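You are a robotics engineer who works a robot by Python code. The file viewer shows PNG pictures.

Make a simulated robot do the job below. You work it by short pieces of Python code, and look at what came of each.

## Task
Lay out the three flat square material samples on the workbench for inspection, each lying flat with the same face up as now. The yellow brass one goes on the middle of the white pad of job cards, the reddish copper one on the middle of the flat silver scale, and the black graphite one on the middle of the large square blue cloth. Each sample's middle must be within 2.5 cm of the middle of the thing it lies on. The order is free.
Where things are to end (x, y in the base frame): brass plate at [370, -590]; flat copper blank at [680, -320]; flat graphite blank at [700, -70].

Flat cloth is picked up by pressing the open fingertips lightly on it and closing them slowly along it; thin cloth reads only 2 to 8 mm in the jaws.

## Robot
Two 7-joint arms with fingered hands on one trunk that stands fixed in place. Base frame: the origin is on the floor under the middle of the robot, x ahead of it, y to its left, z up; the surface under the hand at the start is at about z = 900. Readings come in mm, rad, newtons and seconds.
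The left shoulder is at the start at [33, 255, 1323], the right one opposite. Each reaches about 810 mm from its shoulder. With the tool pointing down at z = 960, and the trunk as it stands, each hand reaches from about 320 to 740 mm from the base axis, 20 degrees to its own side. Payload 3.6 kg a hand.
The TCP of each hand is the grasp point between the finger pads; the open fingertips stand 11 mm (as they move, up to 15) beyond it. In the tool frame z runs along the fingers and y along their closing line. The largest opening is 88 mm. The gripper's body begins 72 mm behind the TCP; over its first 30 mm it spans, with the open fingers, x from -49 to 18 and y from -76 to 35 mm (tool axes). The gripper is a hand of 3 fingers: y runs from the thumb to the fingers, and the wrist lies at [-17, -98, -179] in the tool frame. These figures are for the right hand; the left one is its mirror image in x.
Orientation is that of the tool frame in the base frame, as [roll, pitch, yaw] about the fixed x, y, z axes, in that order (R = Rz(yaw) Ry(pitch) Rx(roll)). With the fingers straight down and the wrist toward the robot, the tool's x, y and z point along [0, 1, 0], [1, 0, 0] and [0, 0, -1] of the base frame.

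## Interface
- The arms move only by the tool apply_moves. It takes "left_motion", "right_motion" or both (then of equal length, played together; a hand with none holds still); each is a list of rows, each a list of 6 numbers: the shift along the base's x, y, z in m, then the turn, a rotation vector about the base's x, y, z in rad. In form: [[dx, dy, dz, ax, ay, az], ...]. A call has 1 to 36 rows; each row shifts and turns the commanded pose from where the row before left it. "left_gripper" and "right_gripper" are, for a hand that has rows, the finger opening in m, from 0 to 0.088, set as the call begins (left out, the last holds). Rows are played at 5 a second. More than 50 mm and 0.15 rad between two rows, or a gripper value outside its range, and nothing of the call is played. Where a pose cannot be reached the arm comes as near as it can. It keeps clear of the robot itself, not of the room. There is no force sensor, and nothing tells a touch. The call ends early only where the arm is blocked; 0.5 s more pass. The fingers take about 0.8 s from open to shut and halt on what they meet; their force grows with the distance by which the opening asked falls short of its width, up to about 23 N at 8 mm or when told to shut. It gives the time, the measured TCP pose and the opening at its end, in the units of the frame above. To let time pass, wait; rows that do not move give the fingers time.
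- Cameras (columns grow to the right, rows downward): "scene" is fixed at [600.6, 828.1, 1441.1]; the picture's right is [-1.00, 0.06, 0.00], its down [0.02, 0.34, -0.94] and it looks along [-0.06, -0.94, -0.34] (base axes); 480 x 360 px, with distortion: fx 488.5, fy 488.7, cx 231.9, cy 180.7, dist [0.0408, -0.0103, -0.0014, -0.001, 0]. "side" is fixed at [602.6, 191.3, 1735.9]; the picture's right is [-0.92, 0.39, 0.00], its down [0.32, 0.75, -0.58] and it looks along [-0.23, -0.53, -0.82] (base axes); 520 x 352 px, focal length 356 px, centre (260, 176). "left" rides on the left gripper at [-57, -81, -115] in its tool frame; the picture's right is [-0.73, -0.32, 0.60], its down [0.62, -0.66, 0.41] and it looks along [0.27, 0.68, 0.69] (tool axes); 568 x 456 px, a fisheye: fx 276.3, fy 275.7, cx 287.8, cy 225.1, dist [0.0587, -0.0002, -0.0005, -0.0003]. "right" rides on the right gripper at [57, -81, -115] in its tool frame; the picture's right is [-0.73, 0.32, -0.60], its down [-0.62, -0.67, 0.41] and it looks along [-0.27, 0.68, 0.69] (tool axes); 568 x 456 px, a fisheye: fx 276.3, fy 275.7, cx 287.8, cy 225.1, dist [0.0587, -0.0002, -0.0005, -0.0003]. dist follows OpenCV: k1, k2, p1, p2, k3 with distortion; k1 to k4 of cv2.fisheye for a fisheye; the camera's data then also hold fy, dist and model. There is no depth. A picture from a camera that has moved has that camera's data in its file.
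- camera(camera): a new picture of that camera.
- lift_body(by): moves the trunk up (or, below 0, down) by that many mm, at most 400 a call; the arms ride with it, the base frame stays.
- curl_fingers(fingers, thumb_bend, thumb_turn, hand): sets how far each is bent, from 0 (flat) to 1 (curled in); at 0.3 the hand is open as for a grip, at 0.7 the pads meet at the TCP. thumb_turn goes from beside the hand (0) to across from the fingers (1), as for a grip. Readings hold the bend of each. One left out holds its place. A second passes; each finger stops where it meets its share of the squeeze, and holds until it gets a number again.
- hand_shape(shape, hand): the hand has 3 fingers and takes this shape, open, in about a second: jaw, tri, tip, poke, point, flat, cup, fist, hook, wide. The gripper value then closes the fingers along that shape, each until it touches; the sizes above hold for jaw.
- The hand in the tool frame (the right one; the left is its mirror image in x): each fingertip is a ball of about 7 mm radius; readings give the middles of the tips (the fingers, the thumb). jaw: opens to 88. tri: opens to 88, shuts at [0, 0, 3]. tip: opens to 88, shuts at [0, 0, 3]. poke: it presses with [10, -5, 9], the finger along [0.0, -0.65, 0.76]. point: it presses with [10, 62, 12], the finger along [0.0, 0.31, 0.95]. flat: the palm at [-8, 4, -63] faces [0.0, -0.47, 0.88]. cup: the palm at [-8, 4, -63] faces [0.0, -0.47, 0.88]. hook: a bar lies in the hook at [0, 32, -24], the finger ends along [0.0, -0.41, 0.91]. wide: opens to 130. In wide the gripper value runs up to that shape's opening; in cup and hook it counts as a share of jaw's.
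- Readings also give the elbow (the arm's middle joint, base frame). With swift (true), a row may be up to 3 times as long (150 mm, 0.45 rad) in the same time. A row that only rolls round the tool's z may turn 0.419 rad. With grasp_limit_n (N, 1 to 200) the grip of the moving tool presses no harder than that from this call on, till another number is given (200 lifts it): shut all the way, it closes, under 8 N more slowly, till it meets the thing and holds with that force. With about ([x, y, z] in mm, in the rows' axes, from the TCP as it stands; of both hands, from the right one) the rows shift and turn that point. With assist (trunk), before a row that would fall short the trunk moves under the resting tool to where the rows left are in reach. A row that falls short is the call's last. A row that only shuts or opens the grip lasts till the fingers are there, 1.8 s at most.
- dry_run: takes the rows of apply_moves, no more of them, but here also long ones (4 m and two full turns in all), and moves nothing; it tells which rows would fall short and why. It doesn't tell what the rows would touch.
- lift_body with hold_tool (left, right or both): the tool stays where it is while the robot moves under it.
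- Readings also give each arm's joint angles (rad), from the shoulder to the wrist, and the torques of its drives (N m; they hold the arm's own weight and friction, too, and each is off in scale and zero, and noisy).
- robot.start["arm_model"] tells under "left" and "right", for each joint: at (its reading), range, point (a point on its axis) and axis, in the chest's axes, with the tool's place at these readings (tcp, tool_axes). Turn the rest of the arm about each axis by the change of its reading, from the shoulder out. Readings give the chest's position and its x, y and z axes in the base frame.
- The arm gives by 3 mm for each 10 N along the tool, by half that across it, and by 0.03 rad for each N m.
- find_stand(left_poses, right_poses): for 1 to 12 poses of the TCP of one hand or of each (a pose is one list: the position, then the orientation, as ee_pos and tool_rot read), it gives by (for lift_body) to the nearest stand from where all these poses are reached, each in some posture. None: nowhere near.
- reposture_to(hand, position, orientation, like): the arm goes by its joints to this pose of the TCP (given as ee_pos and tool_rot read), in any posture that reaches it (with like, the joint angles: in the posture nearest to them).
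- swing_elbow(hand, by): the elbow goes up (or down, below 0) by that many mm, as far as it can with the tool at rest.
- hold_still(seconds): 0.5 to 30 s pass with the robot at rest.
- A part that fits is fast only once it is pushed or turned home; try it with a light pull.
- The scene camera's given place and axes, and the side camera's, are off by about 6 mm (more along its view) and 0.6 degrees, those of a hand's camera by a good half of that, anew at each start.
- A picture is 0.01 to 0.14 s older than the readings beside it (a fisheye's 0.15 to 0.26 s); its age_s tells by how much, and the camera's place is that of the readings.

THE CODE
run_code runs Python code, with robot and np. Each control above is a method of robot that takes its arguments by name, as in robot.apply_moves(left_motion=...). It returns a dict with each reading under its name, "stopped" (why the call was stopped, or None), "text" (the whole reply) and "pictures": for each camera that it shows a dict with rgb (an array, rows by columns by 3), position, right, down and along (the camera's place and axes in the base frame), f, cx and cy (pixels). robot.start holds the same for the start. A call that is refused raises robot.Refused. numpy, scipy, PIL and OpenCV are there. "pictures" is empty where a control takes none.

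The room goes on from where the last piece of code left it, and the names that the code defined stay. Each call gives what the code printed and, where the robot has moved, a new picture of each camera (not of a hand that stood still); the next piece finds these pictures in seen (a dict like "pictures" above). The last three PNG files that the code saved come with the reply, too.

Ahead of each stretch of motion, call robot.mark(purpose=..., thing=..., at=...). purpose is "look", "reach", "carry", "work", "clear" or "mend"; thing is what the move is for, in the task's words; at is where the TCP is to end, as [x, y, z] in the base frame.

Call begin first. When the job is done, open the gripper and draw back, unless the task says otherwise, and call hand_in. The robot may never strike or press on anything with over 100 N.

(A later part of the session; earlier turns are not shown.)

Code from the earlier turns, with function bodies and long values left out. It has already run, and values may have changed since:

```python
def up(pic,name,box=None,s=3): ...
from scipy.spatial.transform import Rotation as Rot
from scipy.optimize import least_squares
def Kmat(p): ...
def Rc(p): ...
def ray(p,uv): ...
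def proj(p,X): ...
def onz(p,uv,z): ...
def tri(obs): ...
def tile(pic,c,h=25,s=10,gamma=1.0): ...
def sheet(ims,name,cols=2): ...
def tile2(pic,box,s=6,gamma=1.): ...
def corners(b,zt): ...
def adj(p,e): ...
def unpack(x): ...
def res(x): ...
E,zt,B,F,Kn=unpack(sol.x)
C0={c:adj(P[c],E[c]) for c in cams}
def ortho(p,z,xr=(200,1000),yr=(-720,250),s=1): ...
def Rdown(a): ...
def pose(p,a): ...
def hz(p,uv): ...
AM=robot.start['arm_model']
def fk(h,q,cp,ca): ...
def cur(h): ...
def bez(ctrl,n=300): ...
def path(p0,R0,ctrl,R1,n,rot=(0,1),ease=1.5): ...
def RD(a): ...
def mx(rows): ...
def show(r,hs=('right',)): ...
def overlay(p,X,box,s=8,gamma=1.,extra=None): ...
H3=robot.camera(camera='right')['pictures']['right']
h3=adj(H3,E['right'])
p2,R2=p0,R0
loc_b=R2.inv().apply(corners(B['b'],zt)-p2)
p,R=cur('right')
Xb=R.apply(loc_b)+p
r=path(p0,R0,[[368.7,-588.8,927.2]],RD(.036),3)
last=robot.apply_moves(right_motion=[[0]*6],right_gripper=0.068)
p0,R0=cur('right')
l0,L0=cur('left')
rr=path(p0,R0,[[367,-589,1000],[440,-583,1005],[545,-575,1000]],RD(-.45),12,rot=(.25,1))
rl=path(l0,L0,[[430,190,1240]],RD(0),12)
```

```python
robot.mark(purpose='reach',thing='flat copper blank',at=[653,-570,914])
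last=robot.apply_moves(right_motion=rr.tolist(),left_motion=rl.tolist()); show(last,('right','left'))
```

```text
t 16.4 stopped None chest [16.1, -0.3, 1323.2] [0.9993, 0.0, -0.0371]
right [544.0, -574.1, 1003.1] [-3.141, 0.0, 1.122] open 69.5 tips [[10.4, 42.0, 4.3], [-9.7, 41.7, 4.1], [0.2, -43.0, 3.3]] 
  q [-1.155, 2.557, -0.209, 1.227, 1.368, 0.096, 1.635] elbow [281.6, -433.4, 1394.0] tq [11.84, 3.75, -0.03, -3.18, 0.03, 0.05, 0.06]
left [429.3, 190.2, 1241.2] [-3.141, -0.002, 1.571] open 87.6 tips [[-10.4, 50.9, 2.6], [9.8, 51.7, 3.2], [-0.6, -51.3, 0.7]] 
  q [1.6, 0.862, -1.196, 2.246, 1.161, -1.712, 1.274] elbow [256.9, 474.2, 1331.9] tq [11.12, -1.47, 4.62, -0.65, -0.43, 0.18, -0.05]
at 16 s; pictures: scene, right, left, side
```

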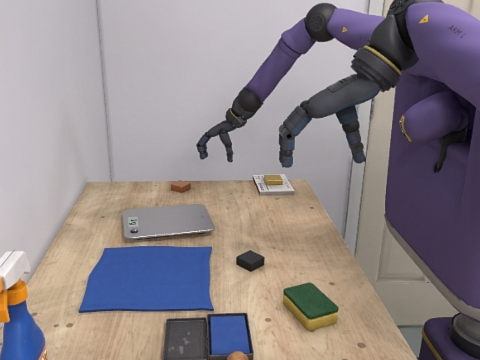

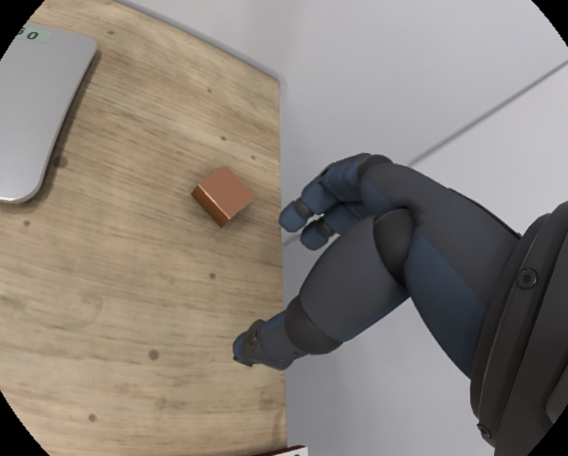

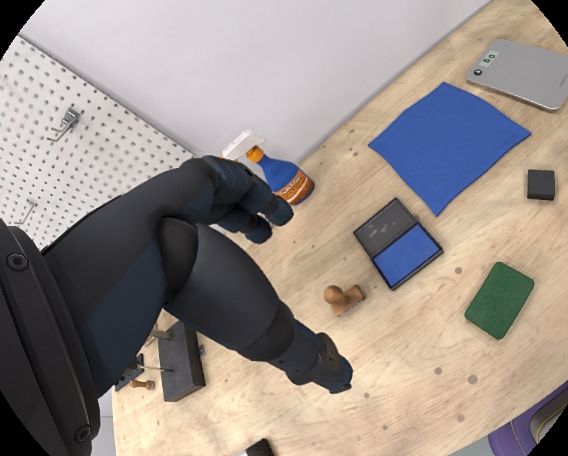

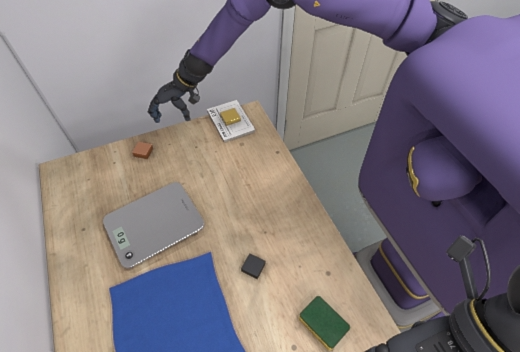

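```python
sc=adj(seen['scene'],E['scene']); sd=adj(seen['side'],E['side'])
print(tri([(sc,(385,216)),(sd,(359.5,189))]))
print('head front',tri([(sc,(403,125)),(sd,(412,175))]))
for x in (150,170,190,210):
    for z in (950,975,1000):
        X=[[x,-180,z],[x,0,z],[x,180,z]]
        print(x,z,np.round(proj(sc,X)).tolist(),np.round(proj(sd,X)).tolist())
H4=seen['right']; h4=adj(H4,E['right'])
overlay(h4,np.r_[corners(B['c'],zt),list(Kn.values())],(170,110,290,290),6).save('a.png')
sheet([overlay(sd,corners(B['p'],zt),(200,90,270,150),9),overlay(sc,corners(B['p'],zt),(240,155,310,215),9)],'b.png')
```

```text
(array([ 176.28 , -162.04 ,  985.745]), [array([ 0., -0.]), array([-0.,  0.])])
head front (array([ 217.474,  -36.475, 1228.951]), [array([ 1. , -0.5]), array([-1.1,  0.4])])
150 950 [[391.0, 227.0], [426.0, 266.0], [475.0, 322.0]] [[361.0, 188.0], [403.0, 246.0], [455.0, 320.0]]
150 975 [[393.0, 217.0], [428.0, 255.0], [477.0, 309.0]] [[363.0, 183.0], [406.0, 242.0], [460.0, 317.0]]
150 1000 [[394.0, 207.0], [429.0, 244.0], [480.0, 296.0]] [[366.0, 177.0], [410.0, 237.0], [466.0, 314.0]]
170 950 [[383.0, 227.0], [416.0, 266.0], [463.0, 323.0]] [[355.0, 190.0], [396.0, 250.0], [447.0, 324.0]]
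170 975 [[384.0, 217.0], [418.0, 255.0], [465.0, 310.0]] [[357.0, 185.0], [399.0, 245.0], [452.0, 321.0]]
170 1000 [[386.0, 207.0], [419.0, 244.0], [468.0, 296.0]] [[359.0, 180.0], [403.0, 240.0], [458.0, 318.0]]
190 950 [[375.0, 227.0], [406.0, 266.0], [451.0, 323.0]] [[348.0, 193.0], [388.0, 253.0], [439.0, 328.0]]
190 975 [[376.0, 217.0], [408.0, 255.0], [453.0, 310.0]] [[350.0, 188.0], [392.0, 248.0], [444.0, 325.0]]
190 1000 [[377.0, 207.0], [409.0, 244.0], [456.0, 297.0]] [[352.0, 182.0], [395.0, 244.0], [450.0, 322.0]]
210 950 [[366.0, 227.0], [396.0, 267.0], [439.0, 323.0]] [[341.0, 195.0], [381.0, 256.0], [432.0, 332.0]]
210 975 [[367.0, 217.0], [398.0, 255.0], [441.0, 310.0]] [[343.0, 190.0], [384.0, 251.0], [437.0, 329.0]]
210 1000 [[368.0, 207.0], [399.0, 244.0], [444.0, 297.0]] [[345.0, 185.0], [388.0, 247.0], [442.0, 326.0]]
at 16 s; pictures: a.png, b.png
```

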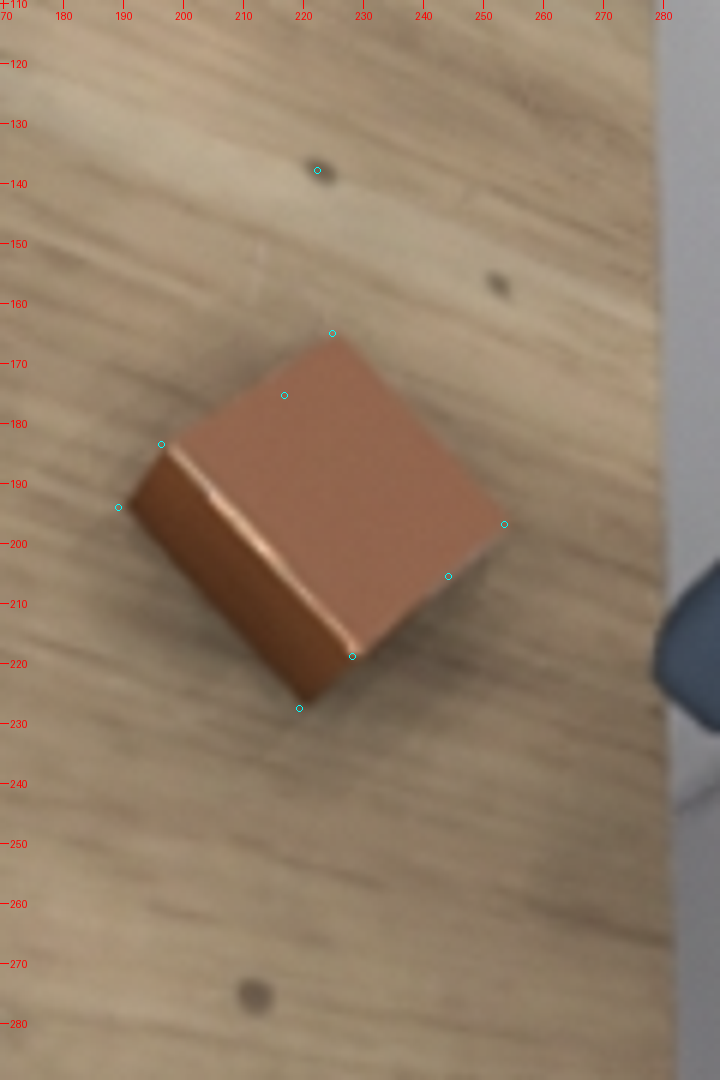

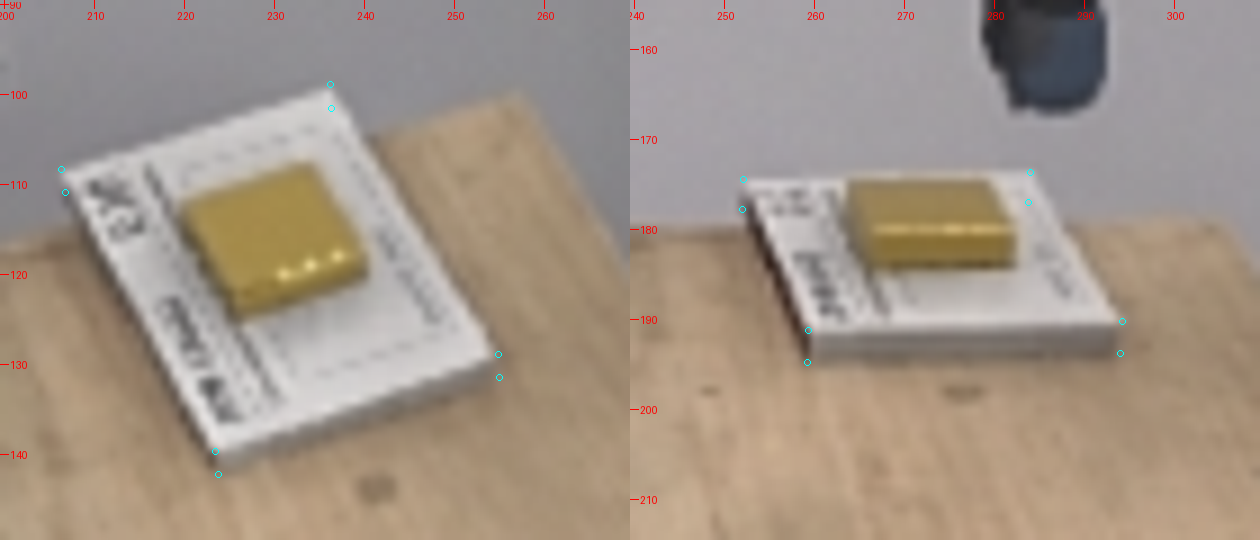

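```python
last=robot.lift_body(by=-200,hold_tool='right'); print(last['text'])
```

```text
t: 16.8
left_ee_pos: [428.7, 190.3, 1241.8]
left_tool_rot: [-3.141, -0.002, 1.573]
left_opening: 87.6
left_shape: jaw
left_bend: [0.3, 0.3, 0.97]
left_fingertips: [[-10.4, 50.9, 2.6], [9.8, 51.7, 3.2], [-0.6, -51.3, 0.7]]
left_joint angles: [1.599, 0.862, -1.196, 2.244, 1.159, -1.71, 1.272]
left_joint torques: [10.28, -1.52, 4.99, -0.25, -0.49, 0.3, 0.03]
left_elbow: [256.9, 474.2, 1331.9]
right_ee_pos: [544.0, -574.1, 1003.1]
right_tool_rot: [-3.141, 0.001, 1.123]
right_opening: 69.5
right_shape: jaw
right_bend: [0.39, 0.38, 0.99]
right_fingertips: [[10.4, 42.0, 4.3], [-9.7, 41.7, 4.1], [0.2, -43.0, 3.3]]
right_joint angles: [-1.155, 2.557, -0.209, 1.227, 1.368, 0.098, 1.635]
right_joint torques: [12.08, 3.52, 0.11, -3.21, 0.03, -0.03, -0.02]
right_elbow: [281.6, -433.4, 1394.0]
right hand out of reach, approached as far as the arm can: row 1
trunk travel left (down, up): [-465.0, 292.0]
chest position: [16.1, -0.3, 1323.1]
chest axes: [[0.9993, 0.0, -0.0372], [0.0, 1.0, 0.0005], [0.0372, -0.0005, 0.9993]]
at 17 s; pictures: scene, side
```

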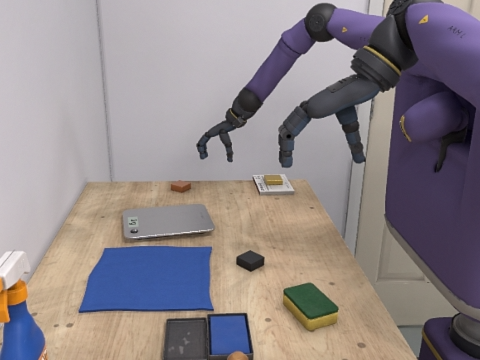

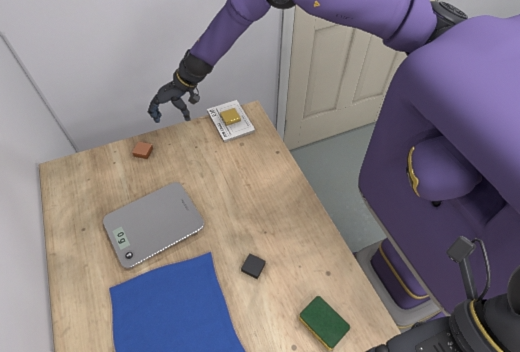

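```python
lim=np.array(AM['right']['range']); 
cp0=np.array(last['chest position']); ca0=np.array(last['chest axes'])
th=.14; cp2=np.array([63,0,1123.]); ca2=Rot.from_rotvec([0,th,0]).as_matrix().T
def ik(p,a,q0,cp,ca,ez=None,w=1e-2):
    Rt=Rdown(a)
    def f(q):
        P_,R_,pts=fk('right',q,cp,ca)
        r=np.r_[(P_-p)/100,Rot.from_matrix(R_@Rt.T).as_rotvec(),w*.1*(q-q0)]
        if ez is not None: r=np.r_[r,(pts[3][2]-ez)/2000]
        return r
    s=least_squares(f,np.clip(q0,lim[:,0]+1e-3,lim[:,1]-1e-3),bounds=(lim[:,0],lim[:,1]))
    return s.x,np.linalg.norm(s.fun[:6])
qn=np.array(last['right_joint angles'])
rng=np.random.default_rng(0)
tgt=np.array([560,-572,1010.])
for ez in (1380,1300,1220,1150):
    sols=[]
    for i in range(25):
        q,e=ik(tgt,-.6,rng.uniform(lim[:,0],lim[:,1]),cp0,ca0,ez)
        el=fk('right',q,cp0,ca0)[2][3]
        if e<.01 and abs(el[2]-ez)<15 and not any(np.abs(q-s).max()<.3 for s in sols):
            sols.append(q)
            tr=np.array([fk('right',qn+(q-qn)*t,cp0,ca0)[0] for t in np.linspace(0,1,21)])
            print(ez,q,el.round(),'dev',np.linalg.norm(tr-tr[0],axis=1).max().round(),'zmin',tr[:,2].min().round(),'mid',tr[10].round())
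```

```text
1380 [ 1.848  0.292  2.566  1.155 -1.613 -0.289 -1.09 ] [ 324. -358. 1370.] dev 878.0 zmin 949.0 mid [ 115. -869. 1692.]
1380 [1.848 0.292 2.566 1.156 1.529 0.289 2.051] [ 324. -358. 1370.] dev 926.0 zmin 943.0 mid [  36. -804. 1732.]
1300 [1.57  0.051 2.009 1.155 1.978 0.676 2.204] [ 343. -296. 1300.] dev 779.0 zmin 984.0 mid [ 186. -846. 1627.]
1300 [ 1.528  1.08  -1.936  1.155 -2.014  0.711 -2.123] [ 203. -515. 1300.] dev 382.0 zmin 930.0 mid [ 288. -825. 1051.]
1300 [ 1.528  1.08  -1.936  1.155  1.127 -0.711  1.019] [ 203. -515. 1300.] dev 414.0 zmin 922.0 mid [ 250. -851. 1047.]
1300 [ 1.57   0.051  2.008  1.155 -1.164 -0.676 -0.937] [ 343. -295. 1300.] dev 677.0 zmin 993.0 mid [ 297. -901. 1524.]
1220 [ 1.261 -0.006  1.496  1.155 -0.834 -0.963 -0.686] [ 327. -280. 1220.] dev 502.0 zmin 1004.0 mid [ 397. -882. 1354.]
1220 [ 0.897  1.024 -0.866  1.155  0.797 -0.99   0.763] [ 183. -508. 1220.] dev 337.0 zmin 973.0 mid [ 342. -831. 1083.]
1220 [ 1.261 -0.006  1.497  1.155  2.308  0.963  2.455] [ 328. -280. 1220.] dev 649.0 zmin 998.0 mid [ 296. -854. 1521.]
1150 [ 0.653  0.74  -0.143  1.155 -2.712  1.192 -2.699] [ 192. -461. 1150.] dev 198.0 zmin 987.0 mid [ 448. -708. 1090.]
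1150 [ 0.955  0.101  0.977  1.155 -0.469 -1.176 -0.371] [ 288. -309. 1150.] dev 365.0 zmin 1004.0 mid [ 427. -847. 1206.]
1150 [ 0.652  0.739 -0.141  1.155  0.428 -1.193  0.441] [ 192. -460. 1150.] dev 296.0 zmin 985.0 mid [ 385. -811. 1080.]
at 17 s; pictures: none, as the robot has not moved
```

```python
def segd(tr,a,b):
    d=b-a; t=np.clip((tr-a)@d/(d@d+1e-9),0,1); return np.linalg.norm(tr-a-t[:,None]*d,axis=1)
cands=[]
for tgt,a in (([560,-572,1010.],-.6),([590,-572,1030.],-.634),([600,-572,1080.],-.634),([615,-565,1175.],-.634),([560,-620,1175.],-.634)):
    tgt=np.array(tgt)
    for ez in (1300,1260,1220,1180,1150):
        for q0 in ([.9,1,-.8,1.1,.8,-1,.76],):
            q,e=ik(tgt,a,np.array(q0),cp0,ca0,ez); el=fk('right',q,cp0,ca0)[2][3]
            if e>.01: continue
            T=[fk('right',qn+(q-qn)*t,cp0,ca0) for t in np.linspace(0,1,21)]
            tr=np.array([t[0] for t in T])
            print(tgt,q.round(2),el.round(),'dev',segd(tr,tr[0],tgt).max().round(),'zmin',tr[:,2].min().round(),'ymin',tr[:,1].min().round())
print('at -200')
for nm,p,a in(('cu',[653,-570,914],-.634),('sc',[679,-317,932],.15),('g',[488,-110,914],.708),('cl',[697,-69,918],.3)):
    for ez in (1050,1120,1200):
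        q,e=ik(np.array(p,float),a,np.array([1.4,.8,-1.2,1.1,1,-1.3,1]),cp2,ca2,ez); print(nm,q.round(2),round(e,3),fk('right',q,cp2,ca2)[2][3].round())
```

```text
[ 560. -572. 1010.] [ 1.53  1.08 -1.94  1.16  1.13 -0.71  1.02] [ 203. -515. 1300.] dev 414.0 zmin 922.0 ymin -867.0
[ 560. -572. 1010.] [ 1.19  1.09 -1.37  1.16  0.96 -0.86  0.9 ] [ 189. -517. 1260.] dev 376.0 zmin 956.0 ymin -851.0
[ 560. -572. 1010.] [ 0.9   1.02 -0.87  1.16  0.8  -0.99  0.76] [ 183. -508. 1220.] dev 337.0 zmin 973.0 ymin -832.0
[ 560. -572. 1010.] [ 0.72  0.89 -0.44  1.16  0.61 -1.11  0.6 ] [ 184. -488. 1180.] dev 309.0 zmin 981.0 ymin -817.0
[ 560. -572. 1010.] [ 0.65  0.74 -0.14  1.16  0.43 -1.19  0.44] [ 192. -461. 1150.] dev 296.0 zmin 985.0 ymin -811.0
[ 590. -572. 1030.] [ 1.53  0.98 -1.89  1.    1.21 -0.76  0.93] [ 228. -497. 1300.] dev 425.0 zmin 919.0 ymin -880.0
[ 590. -572. 1030.] [ 1.24  0.99 -1.33  1.    0.97 -0.91  0.83] [ 218. -498. 1260.] dev 392.0 zmin 954.0 ymin -868.0
[ 590. -572. 1030.] [ 0.99  0.91 -0.81  1.    0.74 -1.05  0.69] [ 215. -486. 1220.] dev 359.0 zmin 976.0 ymin -853.0
[ 590. -572. 1030.] [ 0.84  0.75 -0.32  1.    0.46 -1.17  0.5 ] [ 222. -458. 1180.] dev 334.0 zmin 988.0 ymin -842.0
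[ 590. -572. 1030.] [ 0.82  0.49  0.19  1.    0.07 -1.24  0.21] [ 246. -405. 1150.] dev 328.0 zmin 1001.0 ymin -843.0
[ 600. -572. 1080.] [ 1.49  0.99 -1.6   1.    1.13 -0.93  0.82] [ 226. -499. 1300.] dev 411.0 zmin 962.0 ymin -876.0
[ 600. -572. 1080.] [ 1.21  0.96 -1.07  1.    0.89 -1.08  0.71] [ 224. -494. 1260.] dev 379.0 zmin 994.0 ymin -863.0
[ 600. -572. 1080.] [ 1.01  0.84 -0.57  1.    0.62 -1.21  0.56] [ 229. -474. 1220.] dev 351.0 zmin 1004.0 ymin -850.0
[ 600. -572. 1080.] [ 0.91  0.58  0.01  1.    0.19 -1.32  0.29] [ 252. -426. 1180.] dev 335.0 zmin 1004.0 ymin -846.0
[ 600. -572. 1080.] [ 0.94  0.43  0.31  1.   -0.07 -1.33  0.11] [ 271. -390. 1173.] dev 340.0 zmin 1004.0 ymin -851.0
[ 615. -565. 1175.] [ 1.43  0.91 -1.07  0.94  0.9  -1.25  0.62] [ 244. -483. 1300.] dev 393.0 zmin 1004.0 ymin -872.0
[ 615. -565. 1175.] [ 1.22  0.77 -0.52  0.94  0.54 -1.39  0.46] [ 259. -461. 1260.] dev 367.0 zmin 1004.0 ymin -862.0
[ 615. -565. 1175.] [ 1.16  0.46  0.2   0.94 -0.08 -1.47  0.12] [ 296. -397. 1230.] dev 358.0 zmin 1004.0 ymin -865.0
[ 615. -565. 1175.] [ 1.16  0.46  0.21  0.94 -0.08 -1.47  0.12] [ 296. -396. 1229.] dev 357.0 zmin 1004.0 ymin -864.0
[ 615. -565. 1175.] [ 1.16  0.45  0.21  0.95 -0.08 -1.47  0.12] [ 295. -396. 1228.] dev 356.0 zmin 1004.0 ymin -864.0
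[ 560. -620. 1175.] [ 1.37  1.12 -1.06  1.08  1.   -1.23  0.57] [ 192. -522. 1300.] dev 333.0 zmin 1004.0 ymin -860.0
[ 560. -620. 1175.] [ 1.12  0.99 -0.53  1.08  0.73 -1.37  0.44] [ 206. -507. 1260.] dev 296.0 zmin 1004.0 ymin -844.0
[ 560. -620. 1175.] [ 1.01  0.75  0.01  1.08  0.32 -1.51  0.2 ] [ 239. -465. 1220.] dev 277.0 zmin 1004.0 ymin -840.0
[ 560. -620. 1175.] [ 1.05  0.56  0.32  1.08  0.   -1.54  0.  ] [ 268. -427. 1210.] dev 278.0 zmin 1004.0 ymin -848.0
[ 560. -620. 1175.] [ 1.05  0.56  0.32  1.09  0.   -1.54  0.  ] [ 268. -426. 1210.] dev 277.0 zmin 1004.0 ymin -847.0
at -200
cu [ 1.27  0.89 -0.78  0.98  0.74 -1.22  0.6 ] 0.0 [ 281. -482. 1050.]
cu [ 1.72  0.98 -1.7   0.98  1.2  -0.97  0.79] 0.0 [ 278. -496. 1120.]
cu [ 2.1   0.83 -2.57  0.98  1.72 -0.67  0.84] 0.0 [ 295. -472. 1184.]
sc [ 1.35  0.73 -0.98  1.29  1.03 -1.2   0.3 ] 0.0 [ 318. -443. 1050.]
sc [ 1.7   0.81 -1.6   1.29  1.33 -0.94  0.43] 0.0 [ 317. -458. 1120.]
sc [ 2.1   0.69 -2.31  1.29  1.74 -0.6   0.44] 0.0 [ 323. -434. 1200.]
g [ 1.37  0.77 -1.27  2.09  1.04 -1.19  0.6 ] 0.0 [ 313. -450. 1050.]
g [ 1.71  0.79 -1.67  2.09  1.1  -0.97  0.74] 0.0 [ 320. -455. 1120.]
g [ 2.08  0.7  -2.11  2.09  1.14 -0.69  0.92] 0.0 [ 322. -435. 1200.]
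cl [ 1.43  0.2  -1.1   1.06  0.84 -1.2   0.48] 0.0 [ 383. -289. 1050.]
cl [ 1.71  0.25 -1.67  1.06  1.25 -0.94  0.65] 0.0 [ 389. -302. 1120.]
cl [ 2.03  0.1  -2.36  1.06  1.86 -0.57  0.65] 0.0 [ 383. -264. 1200.]
at 17 s; pictures: none, as the robot has not moved
```

```python
ps=pose([590,-572,1030],-.634)
try:
    last=robot.reposture_to(hand='right',position=ps[:3],orientation=ps[3:],like=[1.24,0.99,-1.33,1.0,0.97,-0.91,0.83]); show(last); print(last['text'][-500:])
except robot.Refused as e: print('refused',e)
```

```text
t 23.2 stopped None chest [16.3, 0.3, 1324.5] [0.9993, 0.0, -0.0366]
right [590.0, -570.9, 1029.6] [3.141, -0.007, 0.934] open 69.5 tips [[10.4, 42.0, 4.3], [-9.7, 41.7, 4.1], [0.2, -43.0, 3.3]] 
  q [1.164, 0.997, -1.203, 1.038, 0.915, -0.951, 0.824] elbow [210.6, -501.8, 1251.8] tq [10.83, 4.83, 3.53, 0.78, -0.22, 0.34, 0.02]
 -0.007, 0.934]
right_opening: 69.5
right_shape: jaw
right_bend: [0.39, 0.38, 0.99]
right_fingertips: [[10.4, 42.0, 4.3], [-9.7, 41.7, 4.1], [0.2, -43.0, 3.3]]
right_joint angles: [1.164, 0.997, -1.203, 1.038, 0.915, -0.951, 0.824]
right_joint torques: [10.83, 4.83, 3.53, 0.78, -0.22, 0.34, 0.02]
right_elbow: [210.6, -501.8, 1251.8]
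trunk travel left (down, up): [-465.0, 292.0]
chest position: [16.3, 0.3, 1324.5]
chest axes: [[0.9993, 0.0, -0.0366], [0.0, 1.0, 0.0006], [0.0366, -0.0006, 0.9993]]
at 23 s; pictures: scene, right, side
```

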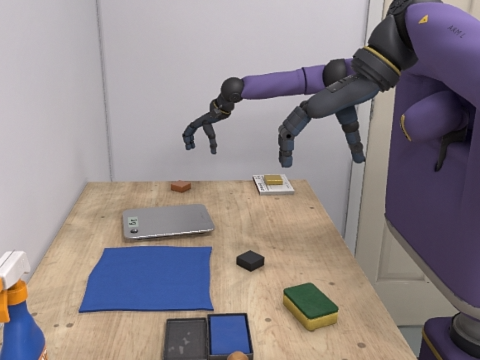

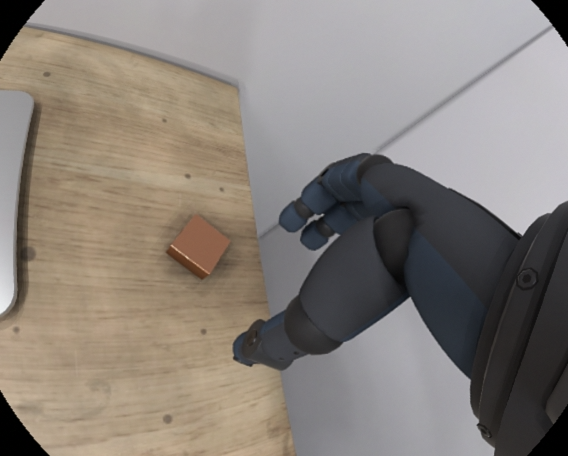

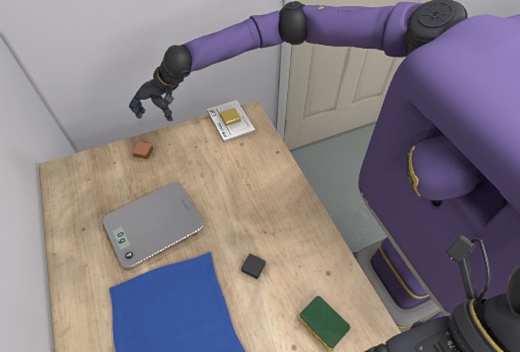

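```python
last=robot.lift_body(by=-200,hold_tool='right'); print(last['text'])
```

```text
t: 26.9
left_ee_pos: [428.8, 191.5, 1042.1]
left_tool_rot: [-3.141, -0.002, 1.571]
left_opening: 87.6
left_shape: jaw
left_bend: [0.3, 0.3, 0.97]
left_fingertips: [[-10.4, 50.9, 2.6], [9.8, 51.7, 3.2], [-0.6, -51.3, 0.7]]
left_joint angles: [1.44, 0.763, -0.815, 2.41, 1.124, -2.021, 1.29]
left_joint torques: [10.62, -1.08, 3.59, -0.59, -0.59, 0.37, 0.01]
left_elbow: [317.6, 455.5, 1071.8]
right_ee_pos: [589.5, -573.3, 1030.5]
right_tool_rot: [3.138, 0.002, 0.933]
right_opening: 69.5
right_shape: jaw
right_bend: [0.39, 0.38, 0.99]
right_fingertips: [[10.4, 42.0, 4.3], [-9.7, 41.7, 4.1], [0.2, -43.0, 3.3]]
right_joint angles: [1.62, 1.189, -1.108, 1.353, 1.005, -1.426, 0.726]
right_joint torques: [9.16, 1.13, 3.94, 0.79, -0.27, 0.39, 0.06]
right_elbow: [225.1, -534.0, 1118.8]
trunk travel left (down, up): [-265.0, 492.0]
chest position: [64.9, -1.3, 1123.4]
chest axes: [[0.9868, 0.0001, -0.1621], [0.0, 1.0, 0.0007], [0.1621, -0.0007, 0.9868]]
at 27 s; pictures: scene, left, side
```

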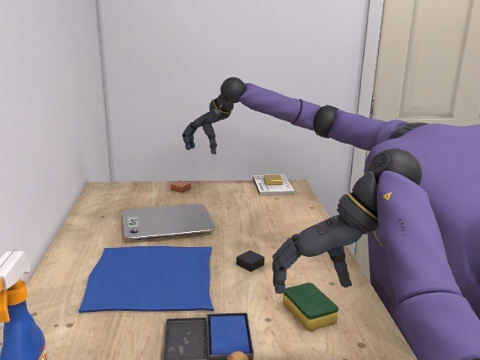

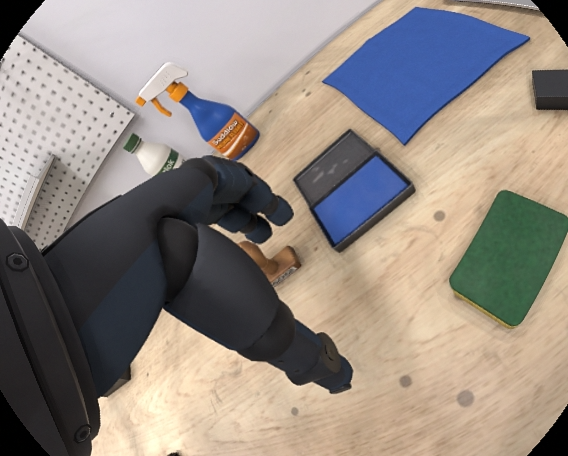

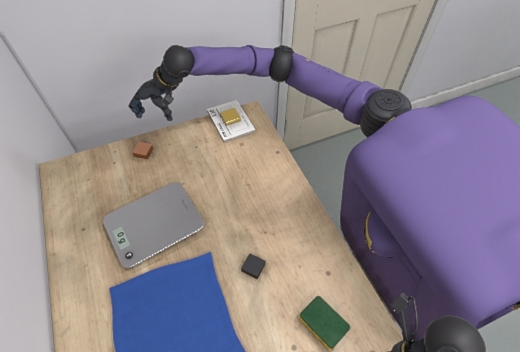

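```python
H5=robot.camera(camera='right')['pictures']['right']; h5=adj(H5,E['right'])
overlay(h5,np.r_[corners(B['c'],zt),list(Kn.values())],(150,165,250,345),6).save('a.png')
p0,R0=cur('right')
ra=path(p0,R0,[[653,-570.7,1000],[653.3,-570.7,955]],RD(-.634),7)
seq=[ra,[[0,0,-.042,0,0,0]],[[0,0,.05,0,0,0]],[np.r_[.026,.253,0,0,0,.787]],[[0,0,-.032,0,0,0]],[[0,0,.05,0,0,0]],[[-.191,.207,0,0,0,.555]],[[0,0,-.068,0,0,0]],[[0,0,.045,0,0,0]],[[.209,.041,0,0,0,-.708]],[[0,0,-.04,0,0,0]],[[0,0,.08,0,0,0]]]
print(robot.dry_run(right_motion=np.concatenate(seq).tolist())['text'])
```

```text
every row is in reach
right fingertips at the last pose, as now bent (base frame): [[740.0, -58.0, 993.0], [740.0, -78.0, 993.0], [655.0, -69.0, 995.0]]
at 27 s; pictures: scene, side, a.png
```

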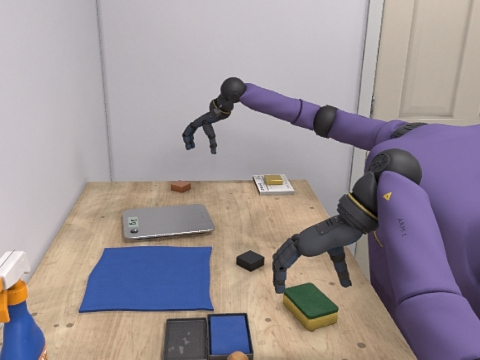

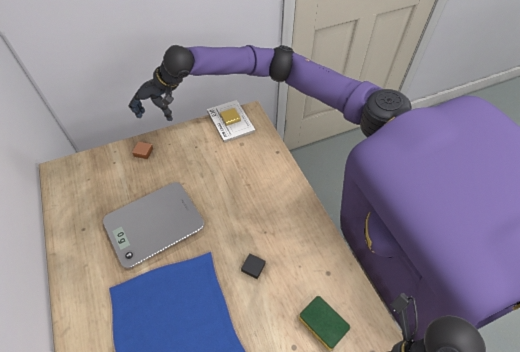

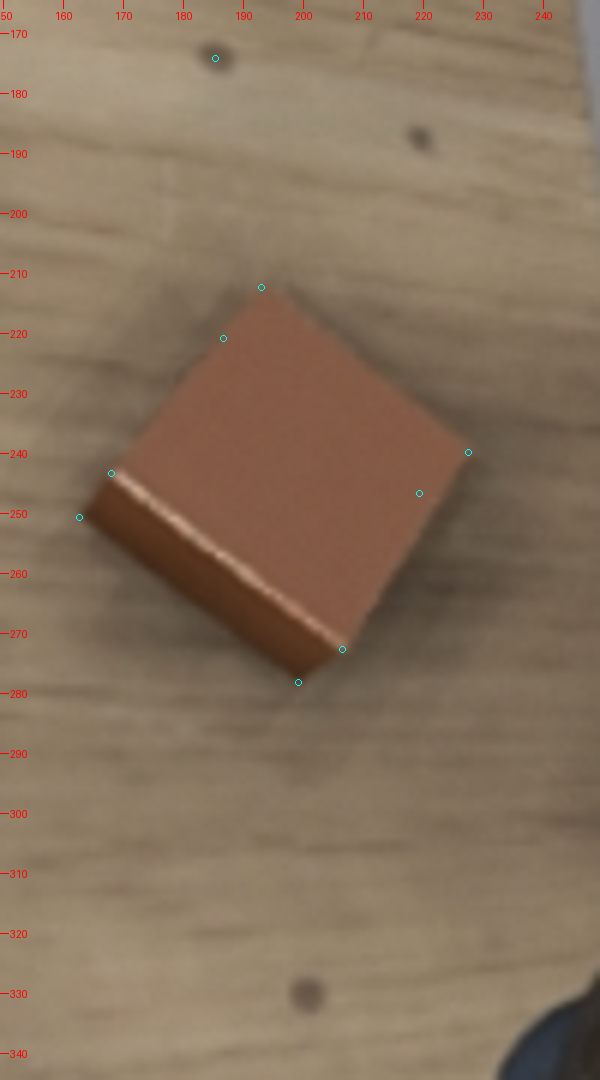

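```python
robot.mark(purpose='reach',thing='flat copper blank',at=[653.5,-570.5,914])
p0,R0=cur('right'); G=np.array([653.5,-570.5,914.3])
r=path(p0,R0,[[650,-570.5,1015],[653.5,-570.5,990],[653.5,-570.5,960],G],RD(-.634),10,ease=1.7)
print(mx(r)); print((np.cumsum(r[:,:3],0)*1000+p0).round(1))
last=robot.apply_moves(right_motion=r.tolist()); show(last)
p,_=cur('right')
if np.linalg.norm(p-G)<4 and not last['stopped']:
    last=robot.apply_moves(right_motion=[[0]*6],right_gripper=0.028); show(last)
```

```text
(np.float64(24.80774545028495), np.float64(0.000827900339926983))
[[ 592.9 -573.1 1029.6]
 [ 602.  -572.7 1026.9]
 [ 616.6 -572.1 1021.1]
 [ 634.4 -571.3 1009.4]
 [ 647.9 -570.7  988.8]
 [ 652.5 -570.5  964.4]
 [ 653.4 -570.5  943. ]
 [ 653.5 -570.5  927.3]
 [ 653.5 -570.5  917.8]
 [ 653.5 -570.5  914.3]]
t 29.1 stopped None chest [65.2, -1.2, 1123.4] [0.9867, 0.0001, -0.1624]
right [654.1, -569.4, 913.9] [-3.137, -0.001, 0.946] open 69.5 tips [[10.4, 42.0, 4.3], [-9.7, 41.7, 4.1], [0.2, -43.0, 3.3]] 
  q [1.44, 0.972, -1.121, 1.025, 0.923, -1.147, 0.702] elbow [273.3, -497.7, 1079.0] tq [11.59, 2.45, 3.15, 1.45, -0.26, 0.32, 0.01]
t 30.6 stopped None chest [65.3, -1.3, 1123.4] [0.9867, 0.0001, -0.1625]
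right [654.3, -569.5, 914.0] [-3.138, -0.001, 0.942] open 35.1 tips [[10.3, 26.3, 3.2], [-9.6, 26.1, 3.3], [-0.5, -28.0, 2.4]] 
  q [1.44, 0.972, -1.121, 1.025, 0.923, -1.147, 0.702] elbow [273.3, -497.7, 1079.0] tq [12.17, 2.73, 3.47, 1.46, -0.26, 0.19, 0.02]
at 31 s; pictures: scene, right, side
```

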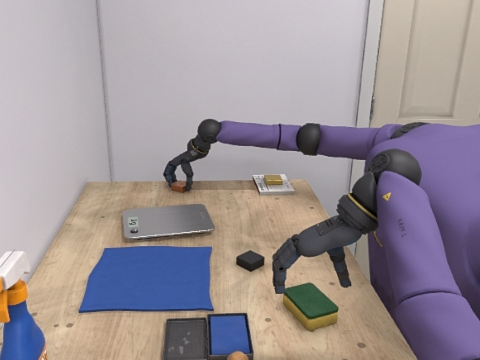

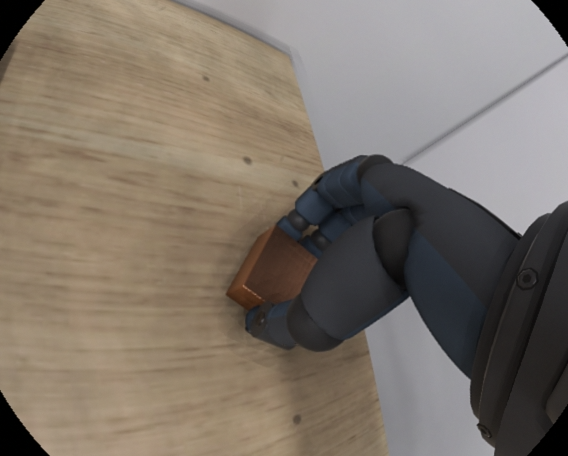

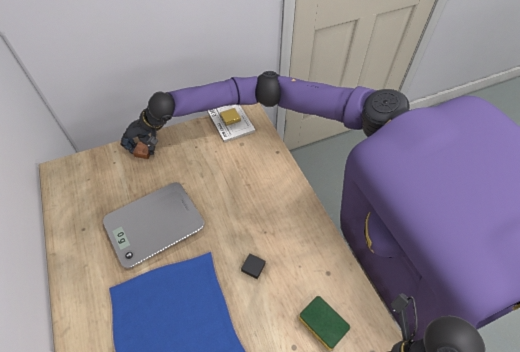

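```python
robot.mark(purpose='carry',thing='flat copper blank',at=[679,-317,932])
p0,R0=cur('right'); loc_c=R0.inv().apply(corners(B['c'],zt)-p0)
r=path(p0,R0,[[654,-569,1000],[679,-317,1015],[679.5,-317.5,943]],RD(.153),16,rot=(.12,.92),ease=1.7)
print(mx(r))
last=robot.apply_moves(right_motion=r.tolist()); show(last)
H6=robot.camera(camera='right')['pictures']['right']; h6=adj(H6,E['right'])
p,R=cur('right'); Xc=R.apply(loc_c)+p; print(Xc.mean(0),Xc[4:,2])
overlay(h6,Xc,(200,190,340,360),6,.8).save('a.png')
sheet([ortho(h6,918,(540,820),(-440,-200),2),ortho(C0['side'],918,(540,820),(-440,-200),2)],'b.png')
```

```text
(np.float64(32.084500691498626), np.float64(0.09135866795203519))
t 34.2 stopped None chest [67.4, -0.7, 1122.1] [0.9864, 0.0001, -0.1644]
right [679.0, -315.6, 942.4] [-3.139, -0.002, 1.719] open 34.9 tips [[9.9, 26.1, 3.1], [-10.1, 26.6, 4.0], [-0.5, -28.0, 2.4]] 
  q [1.497, 0.784, -1.159, 1.332, 1.124, -1.159, 0.37] elbow [317.8, -454.9, 1075.4] tq [14.62, 1.23, 4.61, 1.24, -0.27, 0.6, 0.11]
[ 678.741 -316.922  938.427] [928.718 928.675 928.719 928.762]
at 34 s; pictures: scene, right, side, a.png, b.png
```

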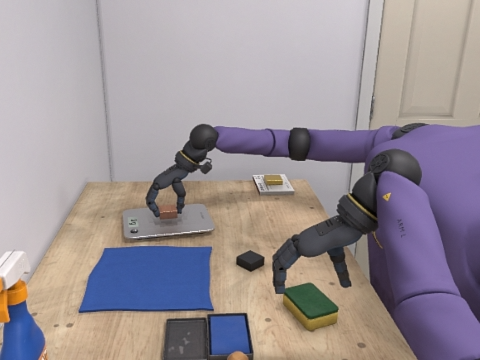

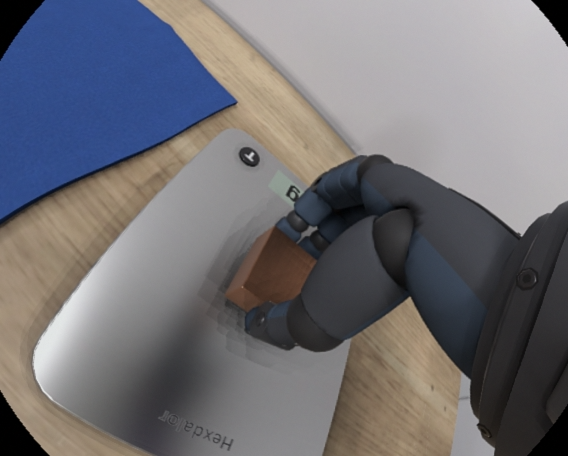

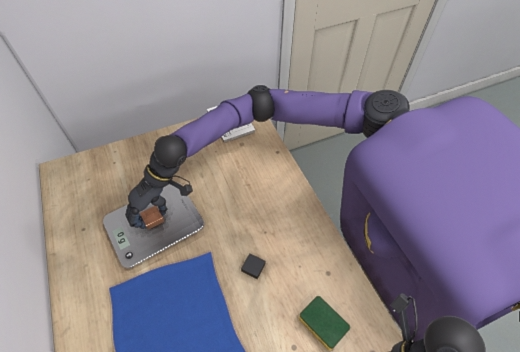

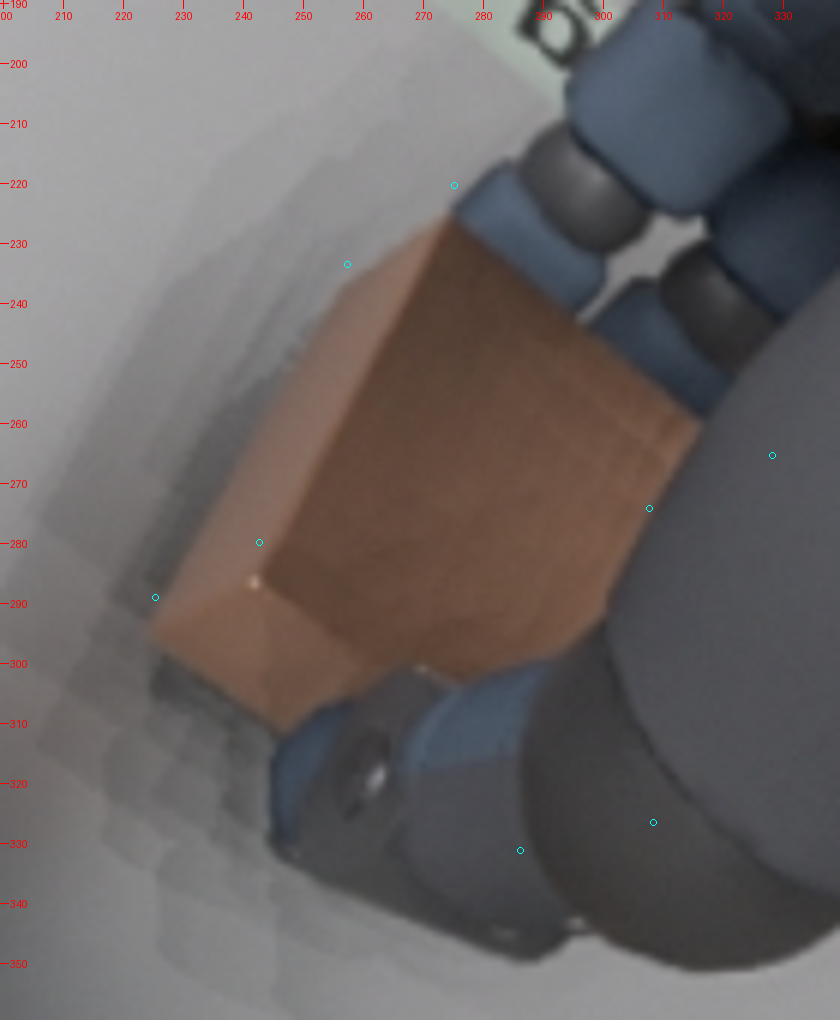

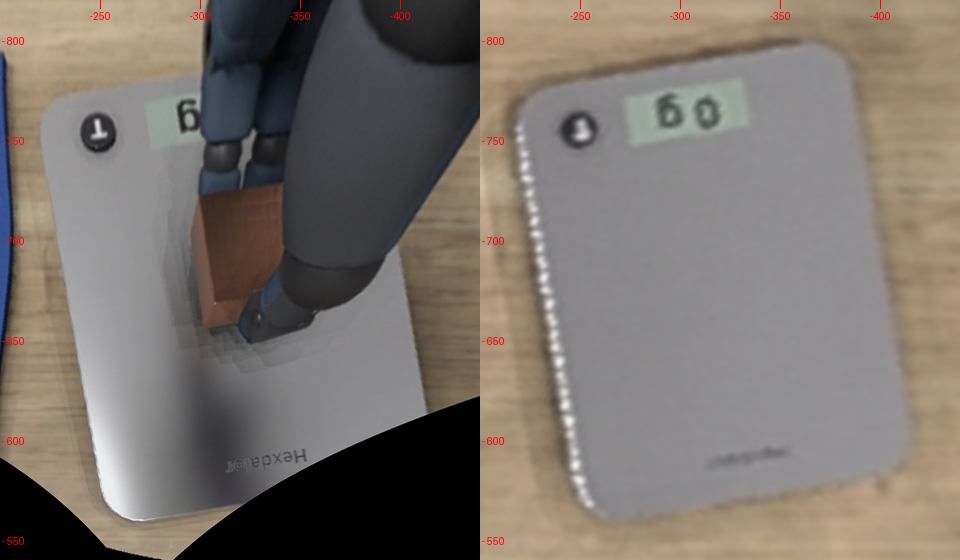

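```python
p0,R0=cur('right')
r=path(p0,R0,[[679.6,-316,932.2]],R0,3)
last=robot.apply_moves(right_motion=r.tolist()); show(last)
robot.mark(purpose='clear',thing='flat copper blank',at=[679.6,-316,932])
last=robot.apply_moves(right_motion=[[0]*6],right_gripper=0.068); show(last)
p0,R0=cur('right'); G=np.array([488.5,-109.5,950])
rg=path(p0,R0,[[679.6,-316,1020],[560,-190,1030],[488.5,-109.5,1010],G],RD(.708),15,rot=(.2,.9),ease=1.6)
print(mx(rg)); print((np.cumsum(rg[:,:3],0)*1000+p0).round(1))
print(robot.dry_run(right_motion=rg.tolist())['text'])
```

```text
t 35.1 stopped None chest [67.4, -0.8, 1122.1] [0.9864, 0.0001, -0.1644]
right [679.0, -316.3, 933.2] [-3.137, -0.002, 1.719] open 34.9 tips [[9.9, 26.1, 3.1], [-10.1, 26.6, 4.0], [-0.5, -28.0, 2.4]] 
  q [1.48, 0.784, -1.159, 1.328, 1.117, -1.141, 0.37] elbow [314.0, -454.6, 1073.8] tq [14.8, 1.14, 4.83, 1.3, -0.24, 0.63, 0.04]
t 36.3 stopped None chest [67.0, -0.6, 1122.1] [0.9865, 0.0, -0.1641]
right [678.9, -316.3, 933.0] [-3.139, 0.0, 1.719] open 71.0 tips [[10.3, 42.1, 3.1], [-10.3, 42.0, 4.9], [-0.1, -43.0, 3.0]] 
  q [1.478, 0.784, -1.159, 1.328, 1.115, -1.14, 0.368] elbow [317.1, -455.6, 1068.3] tq [12.77, 1.22, 3.68, 1.1, -0.16, 0.36, 0.02]
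(np.float64(36.60162654096707), np.float64(0.07954860810452487))
[[ 678.8 -316.1  938. ]
 [ 677.3 -314.5  949.2]
 [ 672.  -308.7  964.6]
 [ 660.8 -296.6  980.7]
 [ 643.8 -278.4  994.2]
 [ 622.5 -255.5 1004. ]
 [ 598.6 -229.8 1009.7]
 [ 573.8 -202.9 1011.4]
 [ 549.7 -176.8 1009.1]
 [ 528.  -153.1 1003. ]
 [ 510.1 -133.4  993.1]
 [ 497.3 -119.3  980.1]
 [ 490.7 -111.9  966. ]
 [ 488.7 -109.7  955. ]
 [ 488.5 -109.5  950. ]]
every row is in reach
right fingertips at the last pose, as now bent (base frame): [[515.0, -76.0, 946.0], [528.0, -91.0, 946.0], [457.0, -139.0, 946.0]]
at 36 s; pictures: scene, right, side
```

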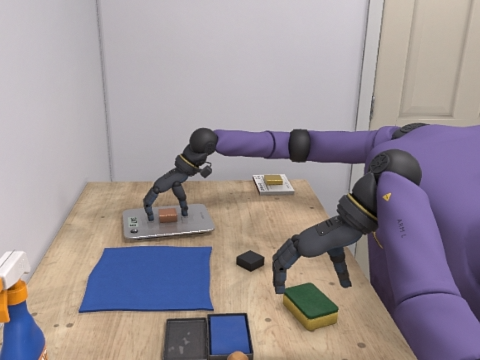

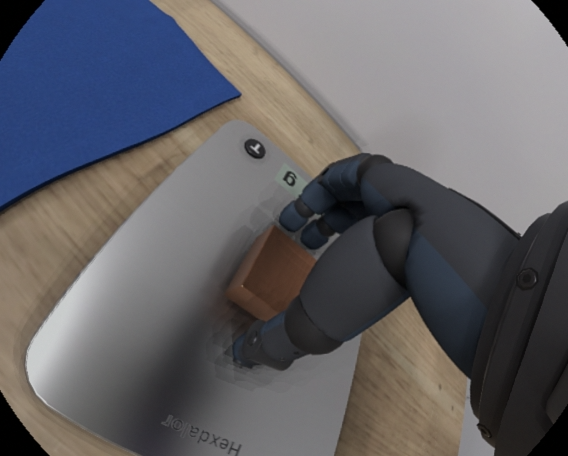

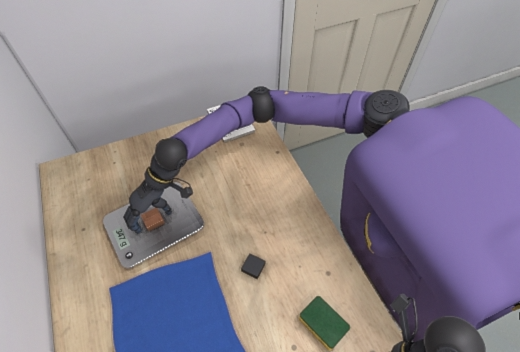

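```python
robot.mark(purpose='reach',thing='flat graphite blank',at=[488.7,-109.5,914])
p0,R0=cur('right'); G=np.array([488.7,-109.4,914.3])
rg=path(p0,R0,[[679,-316,1020],[590,-220,1020],[488.7,-109.4,1020],[488.7,-109.4,985],G],RD(.708),17,rot=(.2,.75),ease=1.7)
print(mx(rg)); print((np.cumsum(rg[:,:3],0)*1000+p0).round(1)[-7:])
d=robot.dry_run(right_motion=rg.tolist())['text']; print(d)
if 'every row is in reach' in d:
    last=robot.apply_moves(right_motion=rg.tolist()); show(last)
    p,_=cur('right')
    if np.linalg.norm(p-G)<4 and not last['stopped']:
        last=robot.apply_moves(right_motion=[[0]*6],right_gripper=0.031); show(last)
```

```text
(np.float64(37.60304116737177), np.float64(0.08872319334447243))
[[ 516.5 -139.7  995.9]
 [ 499.8 -121.5  979.8]
 [ 491.5 -112.4  958.7]
 [ 489.2 -109.9  939.9]
 [ 488.7 -109.4  926.2]
 [ 488.7 -109.4  917.7]
 [ 488.7 -109.4  914.3]]
every row is in reach
right fingertips at the last pose, as now bent (base frame): [[515.0, -76.0, 910.0], [528.0, -91.0, 910.0], [457.0, -139.0, 911.0]]
t 40.6 stopped None chest [65.9, 0.6, 1122.9] [0.9866, 0.0, -0.1632]
right [489.7, -109.2, 913.6] [3.135, -0.002, 2.28] open 70.1 tips [[9.7, 40.5, 3.4], [-10.7, 40.6, 4.1], [-0.1, -43.0, 3.0]] 
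  q [1.361, 0.766, -1.227, 2.11, 1.025, -1.22, 0.599] elbow [312.9, -449.9, 1041.0] tq [9.62, 1.32, 4.19, 1.18, -0.2, 0.38, -0.01]
t 42.1 stopped None chest [65.9, 0.6, 1122.9] [0.9866, 0.0, -0.1632]
right [489.7, -109.2, 913.8] [3.135, -0.002, 2.28] open 34.5 tips [[10.5, 24.2, 3.6], [-9.7, 23.9, 3.5], [-0.4, -28.3, 2.9]] 
  q [1.361, 0.766, -1.227, 2.11, 1.025, -1.22, 0.599] elbow [312.9, -449.9, 1041.0] tq [10.74, 0.58, 3.99, 0.97, -0.28, 0.36, 0.04]
at 42 s; pictures: scene, right, side
```

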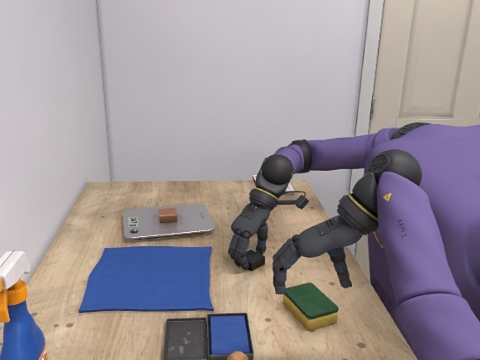

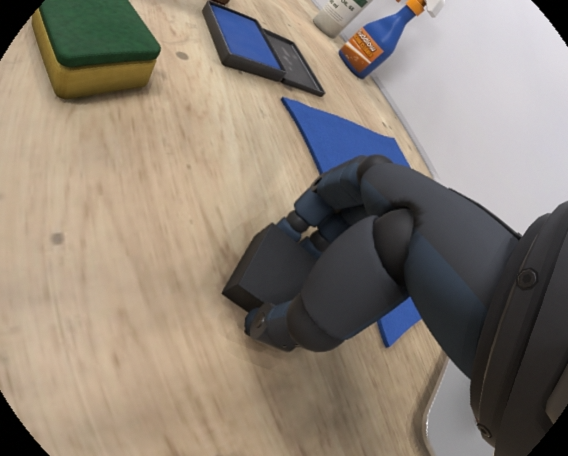

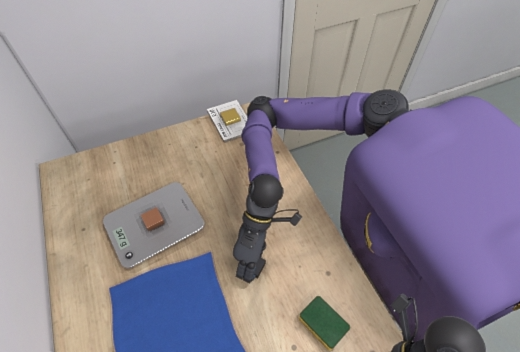

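```python
robot.mark(purpose='carry',thing='flat graphite blank',at=[697,-69,917])
p0,R0=cur('right'); loc_g=R0.inv().apply(corners(B['g'],zt)-p0)
R1=Rot.from_rotvec([0,0,-.72])*R0
r=path(p0,R0,[[490,-109,985],[697,-69,995],[697.5,-69,929]],R1,14,rot=(.12,.92),ease=1.7)
print(mx(r)); d=robot.dry_run(right_motion=r.tolist())['text']; print(d)
if 'every row is in reach' in d:
    last=robot.apply_moves(right_motion=r.tolist()); show(last)
    H7=robot.camera(camera='right')['pictures']['right']; h7=adj(H7,E['right'])
    p,R=cur('right'); Xg=R.apply(loc_g)+p; print(Xg.mean(0),Xg[4:,2])
    overlay(h7,Xg,(200,190,340,360),6,.6).save('a.png')
    sheet([ortho(h7,903.5,(550,850),(-220,80),2),ortho(C0['right'],903.5,(550,850),(-220,80),2)],'b.png')
```

```text
(np.float64(30.766875877732225), np.float64(0.09602350583090367))
every row is in reach
right fingertips at the last pose, as now bent (base frame): [[722.0, -61.0, 925.0], [721.0, -81.0, 925.0], [669.0, -70.0, 926.0]]
t 45.4 stopped None chest [66.6, 0.8, 1123.3] [0.9866, 0.0, -0.163]
right [698.1, -71.2, 929.2] [3.135, 0.003, 1.564] open 36.2 tips [[10.5, 24.2, 3.6], [-9.7, 23.9, 3.5], [-0.1, -29.9, 3.8]] 
  q [1.555, 0.199, -1.281, 1.114, 0.794, -1.3, 0.908] elbow [390.7, -287.4, 1076.2] tq [15.08, -0.52, 3.66, 1.22, -0.41, 0.34, 0.06]
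[696.938 -70.672 924.916] [915.826 915.609 915.61  915.826]
at 45 s; pictures: scene, right, side, a.png, b.png
```

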